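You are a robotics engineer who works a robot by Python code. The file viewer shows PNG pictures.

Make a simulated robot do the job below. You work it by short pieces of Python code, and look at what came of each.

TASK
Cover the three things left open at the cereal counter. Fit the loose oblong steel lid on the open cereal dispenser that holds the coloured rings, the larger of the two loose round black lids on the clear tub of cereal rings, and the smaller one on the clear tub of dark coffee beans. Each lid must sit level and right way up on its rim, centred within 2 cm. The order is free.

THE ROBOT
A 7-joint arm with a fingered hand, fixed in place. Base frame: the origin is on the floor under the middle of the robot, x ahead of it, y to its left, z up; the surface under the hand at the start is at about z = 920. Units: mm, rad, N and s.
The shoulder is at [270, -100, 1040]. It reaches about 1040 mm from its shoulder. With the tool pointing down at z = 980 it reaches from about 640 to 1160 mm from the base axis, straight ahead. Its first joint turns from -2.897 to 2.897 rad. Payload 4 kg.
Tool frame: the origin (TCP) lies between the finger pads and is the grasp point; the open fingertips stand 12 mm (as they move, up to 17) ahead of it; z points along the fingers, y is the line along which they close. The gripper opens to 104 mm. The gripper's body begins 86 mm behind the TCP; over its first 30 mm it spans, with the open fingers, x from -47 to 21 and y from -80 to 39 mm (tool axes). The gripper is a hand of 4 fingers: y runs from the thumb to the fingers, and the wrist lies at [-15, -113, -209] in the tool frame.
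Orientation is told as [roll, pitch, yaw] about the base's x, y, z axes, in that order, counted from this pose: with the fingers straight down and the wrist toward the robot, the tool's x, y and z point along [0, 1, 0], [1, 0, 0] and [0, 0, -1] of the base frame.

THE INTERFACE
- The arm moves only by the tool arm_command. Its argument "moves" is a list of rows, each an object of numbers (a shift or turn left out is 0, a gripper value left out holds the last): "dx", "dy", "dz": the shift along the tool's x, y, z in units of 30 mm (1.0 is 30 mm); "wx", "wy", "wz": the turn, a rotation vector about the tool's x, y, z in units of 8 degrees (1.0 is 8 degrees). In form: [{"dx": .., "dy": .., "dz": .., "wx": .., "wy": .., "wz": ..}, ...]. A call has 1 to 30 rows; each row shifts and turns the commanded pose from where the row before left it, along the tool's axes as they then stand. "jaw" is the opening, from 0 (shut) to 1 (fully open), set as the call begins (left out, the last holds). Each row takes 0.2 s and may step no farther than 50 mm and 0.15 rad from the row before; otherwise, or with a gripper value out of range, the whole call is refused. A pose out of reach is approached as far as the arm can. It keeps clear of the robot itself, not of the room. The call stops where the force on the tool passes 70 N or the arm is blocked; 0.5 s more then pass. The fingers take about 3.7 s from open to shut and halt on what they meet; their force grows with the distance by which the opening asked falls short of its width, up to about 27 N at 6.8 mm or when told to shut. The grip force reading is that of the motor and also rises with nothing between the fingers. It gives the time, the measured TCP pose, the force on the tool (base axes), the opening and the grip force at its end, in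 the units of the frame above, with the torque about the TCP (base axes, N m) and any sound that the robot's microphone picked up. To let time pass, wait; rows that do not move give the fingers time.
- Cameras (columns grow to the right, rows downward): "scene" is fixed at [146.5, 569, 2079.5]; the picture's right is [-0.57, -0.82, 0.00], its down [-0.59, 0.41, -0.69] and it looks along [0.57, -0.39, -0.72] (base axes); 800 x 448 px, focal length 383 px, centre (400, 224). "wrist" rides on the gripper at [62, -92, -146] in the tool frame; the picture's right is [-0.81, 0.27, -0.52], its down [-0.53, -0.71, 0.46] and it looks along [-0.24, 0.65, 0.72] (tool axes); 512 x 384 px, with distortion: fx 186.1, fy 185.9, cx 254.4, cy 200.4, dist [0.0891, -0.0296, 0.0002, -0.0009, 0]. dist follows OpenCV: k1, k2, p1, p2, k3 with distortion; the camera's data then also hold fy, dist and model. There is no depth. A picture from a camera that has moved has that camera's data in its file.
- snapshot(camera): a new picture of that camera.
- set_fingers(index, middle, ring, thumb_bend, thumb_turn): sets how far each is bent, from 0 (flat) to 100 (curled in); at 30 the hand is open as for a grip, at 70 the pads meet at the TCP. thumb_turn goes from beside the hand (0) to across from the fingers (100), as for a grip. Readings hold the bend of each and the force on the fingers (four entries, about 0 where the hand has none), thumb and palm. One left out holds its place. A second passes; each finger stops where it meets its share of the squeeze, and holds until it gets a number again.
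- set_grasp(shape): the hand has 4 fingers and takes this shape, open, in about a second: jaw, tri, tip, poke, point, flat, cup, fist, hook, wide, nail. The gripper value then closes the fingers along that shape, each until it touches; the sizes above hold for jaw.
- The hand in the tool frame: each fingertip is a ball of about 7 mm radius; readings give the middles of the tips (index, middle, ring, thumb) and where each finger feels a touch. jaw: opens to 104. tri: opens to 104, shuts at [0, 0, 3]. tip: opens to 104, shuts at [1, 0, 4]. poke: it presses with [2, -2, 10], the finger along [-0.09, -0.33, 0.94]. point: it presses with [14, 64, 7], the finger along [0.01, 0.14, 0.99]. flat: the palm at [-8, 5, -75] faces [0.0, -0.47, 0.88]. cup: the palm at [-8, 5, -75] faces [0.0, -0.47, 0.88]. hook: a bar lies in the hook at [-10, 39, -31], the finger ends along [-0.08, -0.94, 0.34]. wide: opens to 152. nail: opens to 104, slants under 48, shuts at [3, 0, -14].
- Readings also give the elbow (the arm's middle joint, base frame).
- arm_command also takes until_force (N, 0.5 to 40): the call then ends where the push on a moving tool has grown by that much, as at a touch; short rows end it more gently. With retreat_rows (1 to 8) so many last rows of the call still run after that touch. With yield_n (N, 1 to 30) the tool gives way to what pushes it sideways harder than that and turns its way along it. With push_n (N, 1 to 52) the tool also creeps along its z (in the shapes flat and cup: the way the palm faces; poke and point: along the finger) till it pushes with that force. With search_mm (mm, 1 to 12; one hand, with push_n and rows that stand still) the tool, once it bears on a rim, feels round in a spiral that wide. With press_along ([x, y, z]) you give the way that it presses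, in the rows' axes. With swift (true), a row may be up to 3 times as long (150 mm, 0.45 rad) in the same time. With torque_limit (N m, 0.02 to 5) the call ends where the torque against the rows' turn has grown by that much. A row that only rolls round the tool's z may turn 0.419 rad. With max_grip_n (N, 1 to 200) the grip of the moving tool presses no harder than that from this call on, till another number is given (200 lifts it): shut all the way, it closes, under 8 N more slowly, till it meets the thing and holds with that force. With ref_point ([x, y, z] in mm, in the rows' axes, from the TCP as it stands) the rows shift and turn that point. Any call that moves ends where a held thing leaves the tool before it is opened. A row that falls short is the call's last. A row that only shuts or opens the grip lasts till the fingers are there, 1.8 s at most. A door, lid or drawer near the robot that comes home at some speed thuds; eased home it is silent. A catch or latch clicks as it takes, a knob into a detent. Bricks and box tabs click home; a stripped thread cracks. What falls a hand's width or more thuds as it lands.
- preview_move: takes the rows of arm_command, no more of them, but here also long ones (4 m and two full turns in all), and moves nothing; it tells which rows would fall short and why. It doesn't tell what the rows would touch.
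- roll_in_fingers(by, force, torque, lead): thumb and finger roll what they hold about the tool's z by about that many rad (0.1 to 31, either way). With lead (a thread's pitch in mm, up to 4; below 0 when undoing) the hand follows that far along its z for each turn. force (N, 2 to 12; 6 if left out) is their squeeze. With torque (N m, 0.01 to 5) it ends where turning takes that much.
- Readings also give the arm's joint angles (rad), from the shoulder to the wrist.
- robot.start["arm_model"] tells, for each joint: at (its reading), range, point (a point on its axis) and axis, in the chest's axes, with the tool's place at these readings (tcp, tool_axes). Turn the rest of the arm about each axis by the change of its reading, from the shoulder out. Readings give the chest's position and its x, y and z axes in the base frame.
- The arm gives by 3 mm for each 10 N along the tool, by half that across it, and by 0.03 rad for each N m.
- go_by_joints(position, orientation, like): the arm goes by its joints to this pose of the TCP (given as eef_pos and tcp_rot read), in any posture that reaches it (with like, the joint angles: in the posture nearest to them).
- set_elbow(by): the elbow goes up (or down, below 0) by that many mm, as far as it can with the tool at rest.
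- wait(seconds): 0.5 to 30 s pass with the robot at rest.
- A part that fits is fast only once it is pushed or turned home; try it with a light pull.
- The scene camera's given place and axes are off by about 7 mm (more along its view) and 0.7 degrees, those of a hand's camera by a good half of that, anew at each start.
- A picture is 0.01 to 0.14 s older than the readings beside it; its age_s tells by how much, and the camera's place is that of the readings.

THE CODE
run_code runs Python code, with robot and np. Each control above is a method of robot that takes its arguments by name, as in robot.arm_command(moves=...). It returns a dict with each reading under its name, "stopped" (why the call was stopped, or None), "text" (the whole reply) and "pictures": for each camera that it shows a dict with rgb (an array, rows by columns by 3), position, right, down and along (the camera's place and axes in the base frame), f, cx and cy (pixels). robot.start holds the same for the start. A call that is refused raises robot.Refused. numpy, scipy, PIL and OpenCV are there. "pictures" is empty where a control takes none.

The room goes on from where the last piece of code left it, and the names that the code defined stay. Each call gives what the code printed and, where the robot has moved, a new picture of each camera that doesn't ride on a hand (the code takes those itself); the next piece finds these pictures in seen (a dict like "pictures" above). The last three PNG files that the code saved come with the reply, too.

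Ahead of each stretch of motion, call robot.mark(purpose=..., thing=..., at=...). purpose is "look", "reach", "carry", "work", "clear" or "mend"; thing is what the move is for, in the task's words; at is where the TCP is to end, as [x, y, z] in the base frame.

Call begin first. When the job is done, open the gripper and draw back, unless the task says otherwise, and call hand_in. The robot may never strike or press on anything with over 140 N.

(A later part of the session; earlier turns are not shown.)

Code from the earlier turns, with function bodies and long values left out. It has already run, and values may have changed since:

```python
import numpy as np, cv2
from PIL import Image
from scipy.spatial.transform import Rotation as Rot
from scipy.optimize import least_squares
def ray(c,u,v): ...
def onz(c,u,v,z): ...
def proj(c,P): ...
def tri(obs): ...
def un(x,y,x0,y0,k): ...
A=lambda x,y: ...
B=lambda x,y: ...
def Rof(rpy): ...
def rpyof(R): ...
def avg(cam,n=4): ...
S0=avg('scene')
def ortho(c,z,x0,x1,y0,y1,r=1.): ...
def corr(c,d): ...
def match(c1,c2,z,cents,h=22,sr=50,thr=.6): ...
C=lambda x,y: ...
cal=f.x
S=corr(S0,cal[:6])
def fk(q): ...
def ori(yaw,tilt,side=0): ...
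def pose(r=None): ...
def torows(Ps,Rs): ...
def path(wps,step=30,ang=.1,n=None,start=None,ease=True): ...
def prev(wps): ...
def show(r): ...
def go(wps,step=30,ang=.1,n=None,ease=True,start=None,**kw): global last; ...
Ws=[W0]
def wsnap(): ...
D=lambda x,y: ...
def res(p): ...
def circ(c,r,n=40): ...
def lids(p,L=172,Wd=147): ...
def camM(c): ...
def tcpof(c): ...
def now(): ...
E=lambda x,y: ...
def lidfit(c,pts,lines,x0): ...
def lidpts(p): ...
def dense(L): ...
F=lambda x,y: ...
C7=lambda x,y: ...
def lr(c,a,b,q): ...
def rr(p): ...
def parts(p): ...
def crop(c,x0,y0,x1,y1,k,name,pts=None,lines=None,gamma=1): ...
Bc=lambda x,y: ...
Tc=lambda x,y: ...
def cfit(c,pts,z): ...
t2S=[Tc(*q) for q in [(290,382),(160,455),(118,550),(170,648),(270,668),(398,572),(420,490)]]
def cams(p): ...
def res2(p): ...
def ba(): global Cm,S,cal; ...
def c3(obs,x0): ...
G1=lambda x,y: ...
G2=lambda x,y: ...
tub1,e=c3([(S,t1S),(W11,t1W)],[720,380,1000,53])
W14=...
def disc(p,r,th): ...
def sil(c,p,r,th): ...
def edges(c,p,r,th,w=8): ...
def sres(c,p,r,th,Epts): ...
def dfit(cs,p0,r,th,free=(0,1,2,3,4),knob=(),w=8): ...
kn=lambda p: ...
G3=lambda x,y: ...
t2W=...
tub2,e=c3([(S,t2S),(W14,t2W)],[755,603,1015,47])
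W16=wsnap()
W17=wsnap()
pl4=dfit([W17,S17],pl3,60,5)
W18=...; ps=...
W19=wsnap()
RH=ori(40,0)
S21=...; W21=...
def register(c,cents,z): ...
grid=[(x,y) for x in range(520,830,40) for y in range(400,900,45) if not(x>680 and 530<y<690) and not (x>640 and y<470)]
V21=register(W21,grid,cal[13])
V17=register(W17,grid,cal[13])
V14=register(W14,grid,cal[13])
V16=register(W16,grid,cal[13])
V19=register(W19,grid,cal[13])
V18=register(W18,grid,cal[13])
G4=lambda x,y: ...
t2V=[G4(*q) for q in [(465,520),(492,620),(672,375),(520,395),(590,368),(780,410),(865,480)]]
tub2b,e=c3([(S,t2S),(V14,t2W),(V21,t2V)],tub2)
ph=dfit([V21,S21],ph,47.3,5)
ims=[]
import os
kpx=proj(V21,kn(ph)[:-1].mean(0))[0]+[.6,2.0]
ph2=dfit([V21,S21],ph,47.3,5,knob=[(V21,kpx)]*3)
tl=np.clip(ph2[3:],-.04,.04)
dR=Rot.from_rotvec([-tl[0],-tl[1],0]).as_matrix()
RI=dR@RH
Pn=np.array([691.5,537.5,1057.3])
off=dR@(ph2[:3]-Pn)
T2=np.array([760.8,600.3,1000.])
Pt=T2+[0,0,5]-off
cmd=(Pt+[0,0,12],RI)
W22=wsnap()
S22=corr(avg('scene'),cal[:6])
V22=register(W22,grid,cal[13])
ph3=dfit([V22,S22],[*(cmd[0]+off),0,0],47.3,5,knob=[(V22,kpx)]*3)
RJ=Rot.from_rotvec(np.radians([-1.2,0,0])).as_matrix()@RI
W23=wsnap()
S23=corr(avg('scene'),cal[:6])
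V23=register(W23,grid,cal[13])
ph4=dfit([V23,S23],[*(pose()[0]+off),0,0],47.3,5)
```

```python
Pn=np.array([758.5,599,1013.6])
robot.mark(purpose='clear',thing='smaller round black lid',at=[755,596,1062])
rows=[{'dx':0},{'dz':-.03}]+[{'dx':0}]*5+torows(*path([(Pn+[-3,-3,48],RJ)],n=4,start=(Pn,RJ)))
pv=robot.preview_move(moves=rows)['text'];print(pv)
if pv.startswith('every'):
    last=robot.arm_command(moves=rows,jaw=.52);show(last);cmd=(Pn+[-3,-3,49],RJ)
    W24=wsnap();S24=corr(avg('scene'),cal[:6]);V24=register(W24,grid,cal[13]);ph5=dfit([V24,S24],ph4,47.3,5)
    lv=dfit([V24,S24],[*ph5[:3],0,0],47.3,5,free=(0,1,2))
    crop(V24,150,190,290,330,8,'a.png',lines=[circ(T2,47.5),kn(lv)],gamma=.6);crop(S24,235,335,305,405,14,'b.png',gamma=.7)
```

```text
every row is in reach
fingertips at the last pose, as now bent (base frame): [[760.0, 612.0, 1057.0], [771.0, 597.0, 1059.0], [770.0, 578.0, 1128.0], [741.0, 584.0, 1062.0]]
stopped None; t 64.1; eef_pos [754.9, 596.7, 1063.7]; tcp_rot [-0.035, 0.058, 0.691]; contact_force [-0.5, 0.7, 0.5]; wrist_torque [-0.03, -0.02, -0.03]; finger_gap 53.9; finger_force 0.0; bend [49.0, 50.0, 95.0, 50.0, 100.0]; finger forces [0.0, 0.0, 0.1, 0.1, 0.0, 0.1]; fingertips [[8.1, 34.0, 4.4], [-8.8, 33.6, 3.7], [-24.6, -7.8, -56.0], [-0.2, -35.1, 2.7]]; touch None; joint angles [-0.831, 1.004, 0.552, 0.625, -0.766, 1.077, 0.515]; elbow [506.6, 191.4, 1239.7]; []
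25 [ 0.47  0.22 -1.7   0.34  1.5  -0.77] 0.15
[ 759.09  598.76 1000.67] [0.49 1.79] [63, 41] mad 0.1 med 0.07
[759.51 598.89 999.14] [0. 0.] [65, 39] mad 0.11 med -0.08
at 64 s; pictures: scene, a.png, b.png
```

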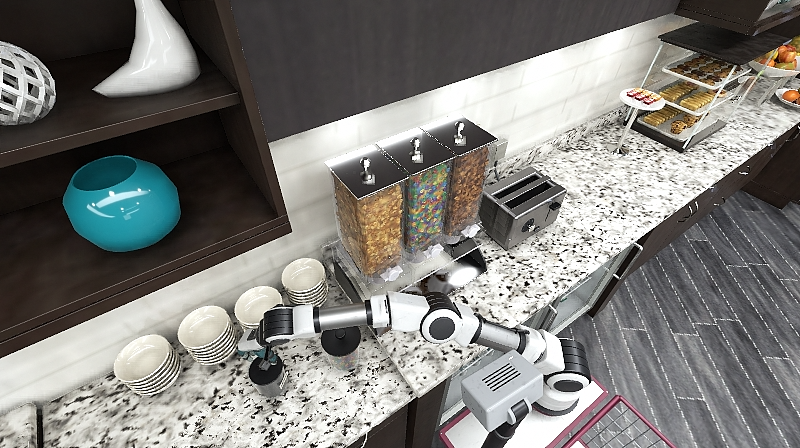

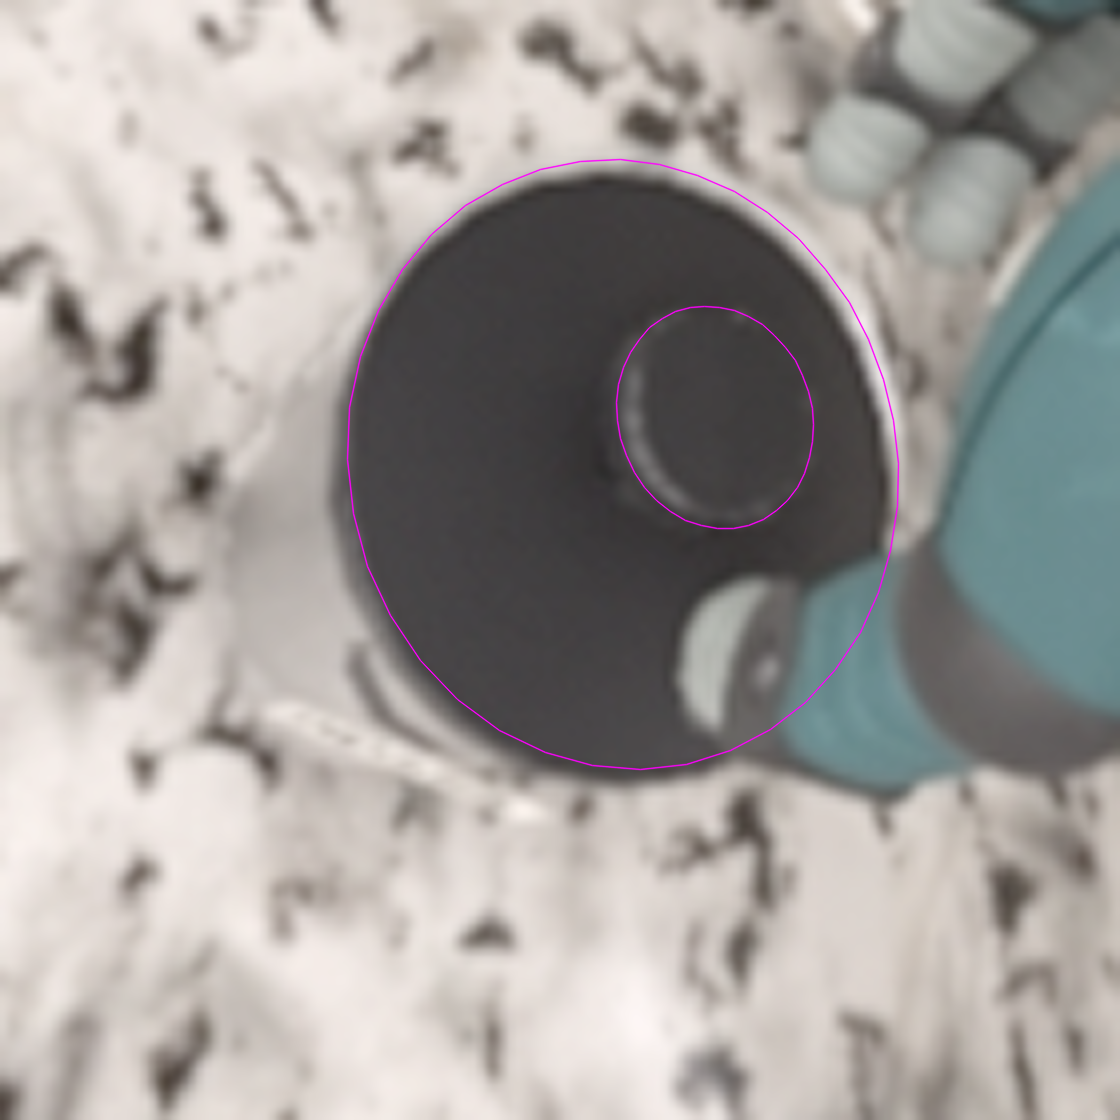

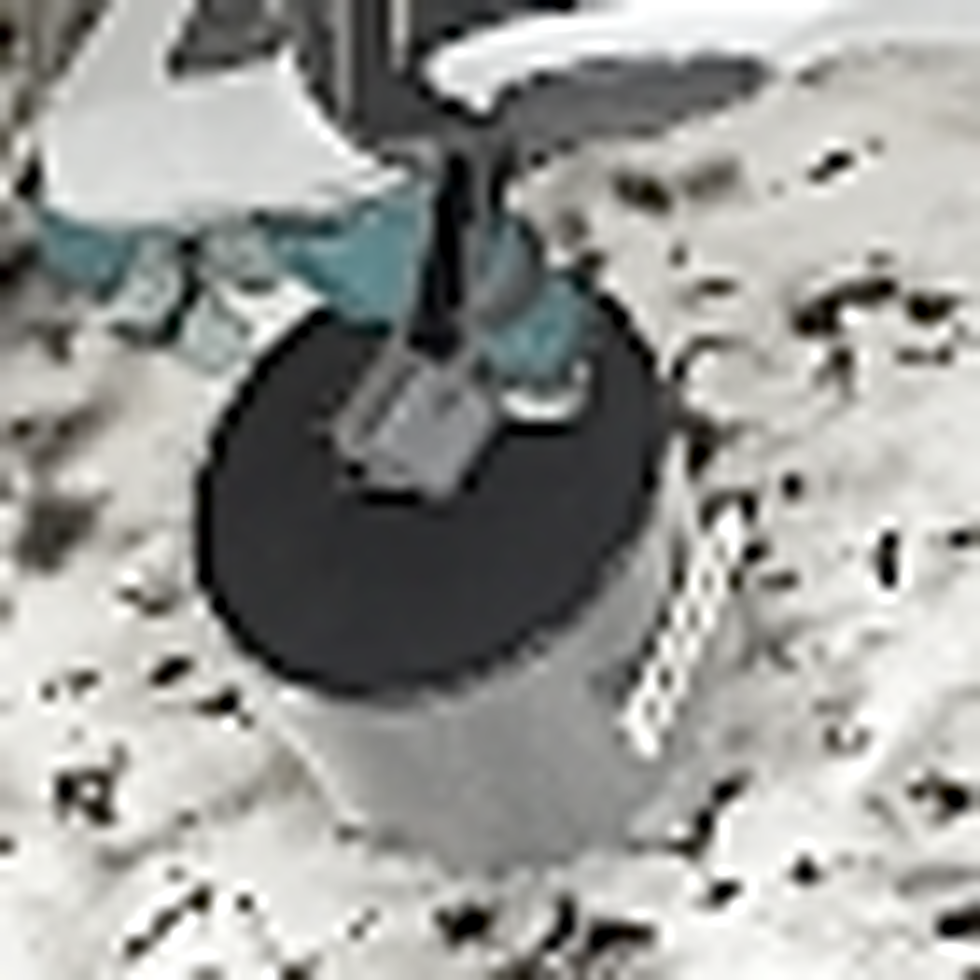

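```python
wps=[([700,540,1095],ori(38,0)),([595,425,1110],ori(34,0))]
pv=robot.preview_move(moves=torows(*path(wps,28,start=cmd)))['text'];print(pv)
if pv.startswith('every'):
    robot.mark(purpose='clear',thing='smaller round black lid',at=[595,425,1110])
    r=go(wps,28,start=cmd,jaw=1)
    W25=wsnap();S25=corr(avg('scene'),cal[:6]);V25=register(W25,grid,cal[13])
    a=dfit([V25,V24,S25],ph5,47.3,5);b=dfit([V17,V18,S25],pl4,60,5)
    print('offsets',a[:2]-T2[:2],b[:2]-tub1[:2])
    crop(V25,130,40,400,260,5,'a.png',gamma=.8);crop(S25,225,95,525,415,4,'b.png')
    Image.fromarray(np.clip(abs(S25['rgb'].astype(int)-S0['rgb'])*3,0,255).astype(np.uint8)).resize((1600,896)).save('c.png')
```

```text
every row is in reach
fingertips at the last pose, as now bent (base frame): [[618.0, 451.0, 1106.0], [627.0, 437.0, 1106.0], [602.0, 401.0, 1166.0], [565.0, 406.0, 1107.0]]
stopped None; t 66.6; eef_pos [593.7, 425.4, 1109.0]; tcp_rot [0.001, -0.004, 0.588]; contact_force [-1.0, -1.0, -0.6]; wrist_torque [-0.04, 0.02, 0.05]; finger_gap 102.9; finger_force 0.0; bend [32.0, 30.0, 95.0, 30.0, 97.0]; finger forces [0.0, 0.0, 0.0, 0.0, 0.0, 0.0]; fingertips [[7.9, 55.7, 4.0], [-9.0, 58.9, 4.8], [-24.6, -7.8, -56.0], [0.3, -59.1, 1.8]]; touch None; joint angles [-0.66, 0.295, 0.527, 1.733, -0.759, 0.703, 1.021]; elbow [380.9, 12.3, 1435.0]; []
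39 [ 4.01  3.56 -0.67 -0.2   3.48 -0.76] 0.2
[ 758.83  598.82 1001.49] [-0.06  1.97] [52, 64, 64] mad 0.11 med -0.09
[ 718.1   375.48 1011.58] [0.46 0.62] [47, 29, 27] mad 0.11 med -0.03
offsets [-1.97 -1.48] [-1.09 -1.56]
at 67 s; pictures: scene, a.png, b.png, c.png
```

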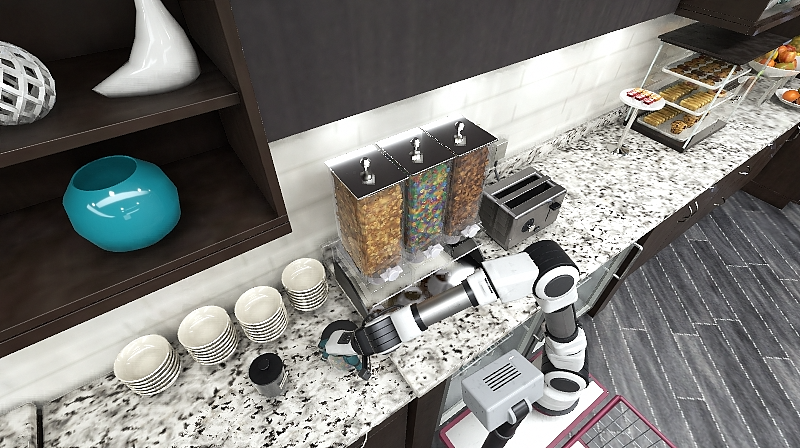

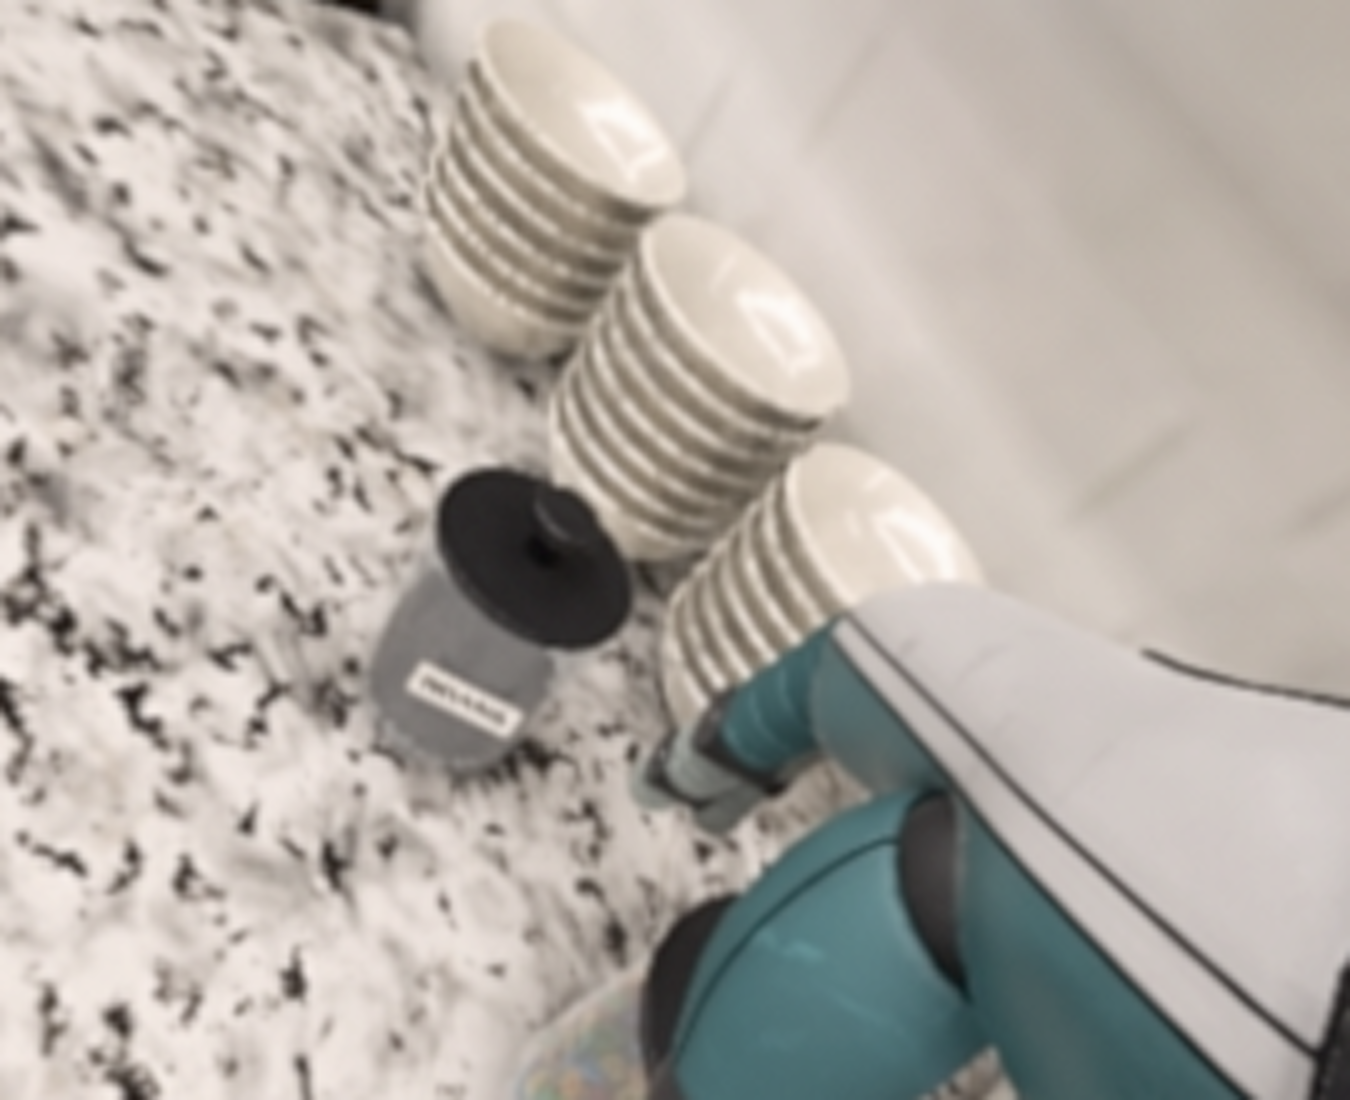

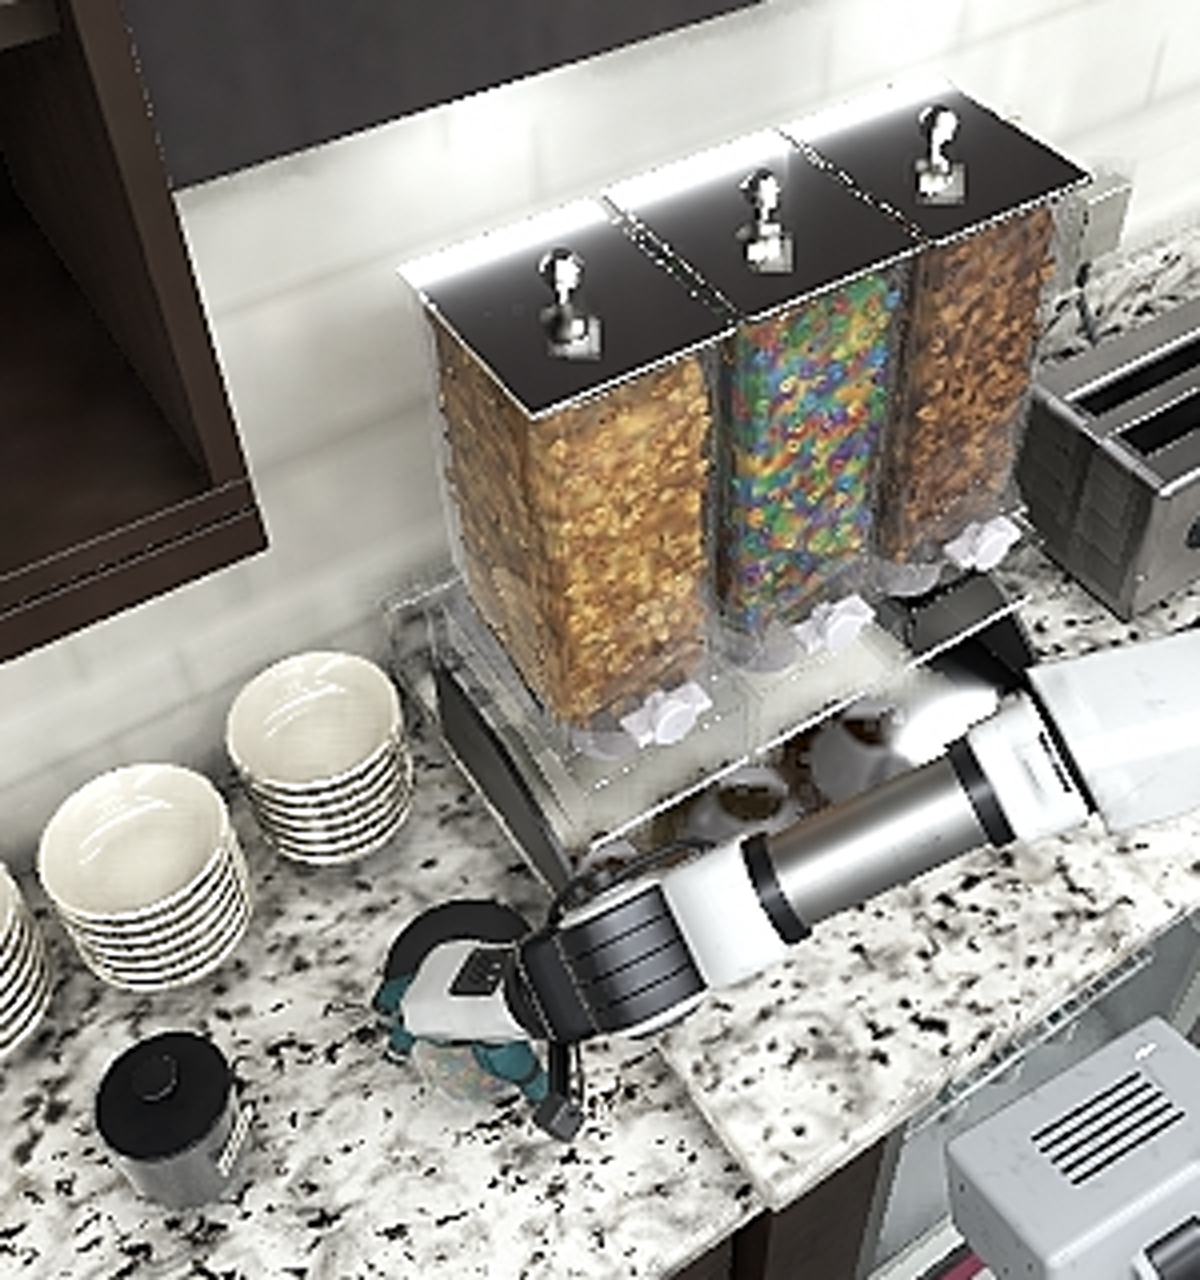

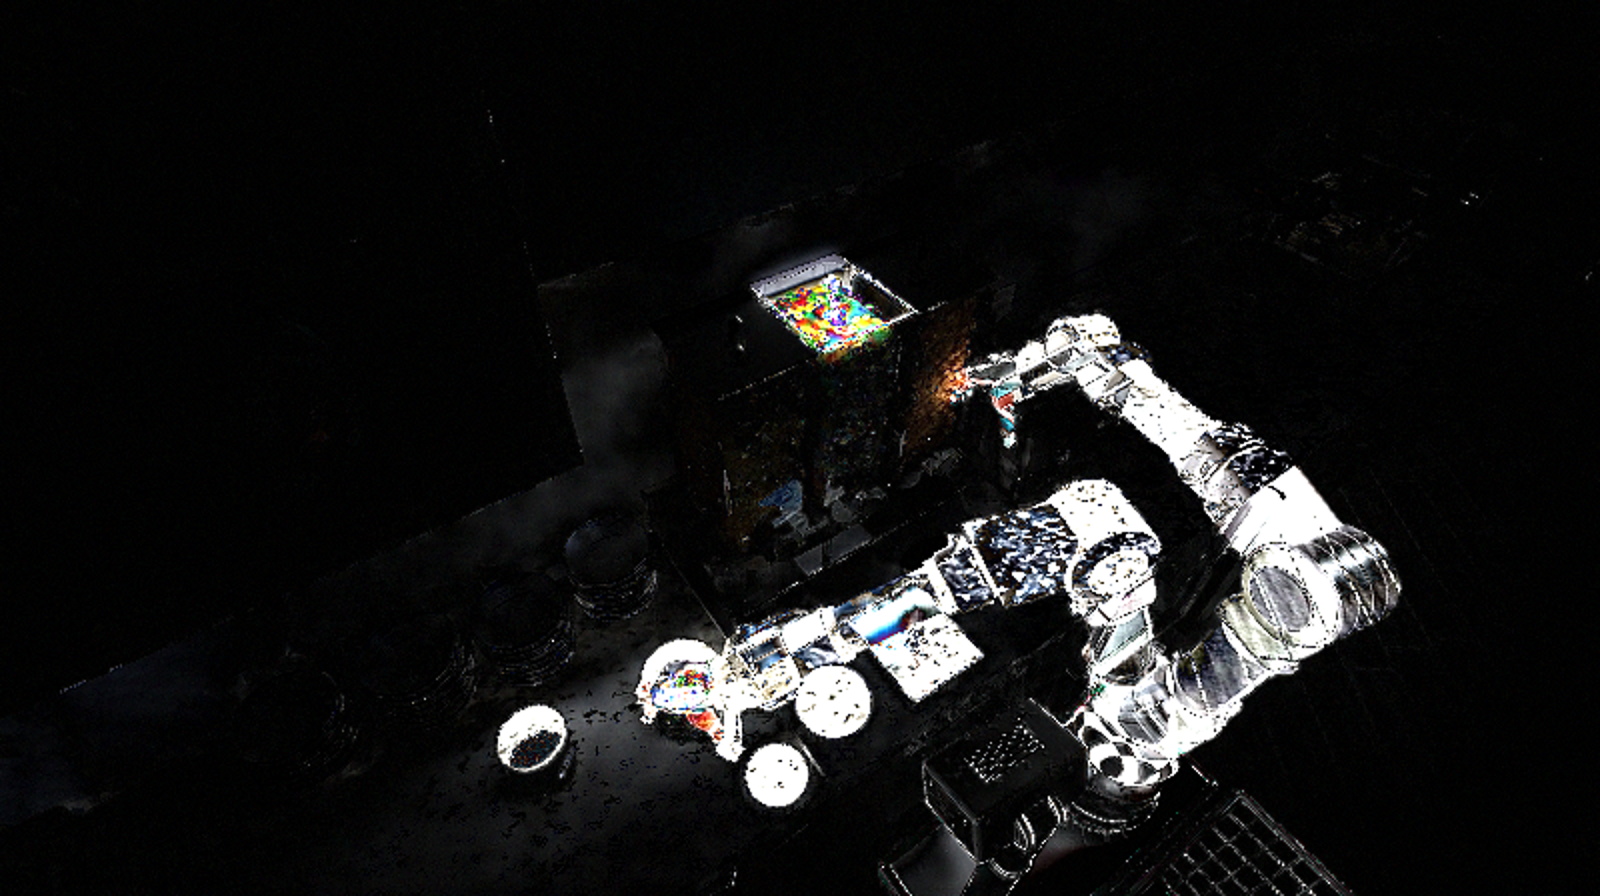

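Request:
hand_in()

```text
Handed in.
```

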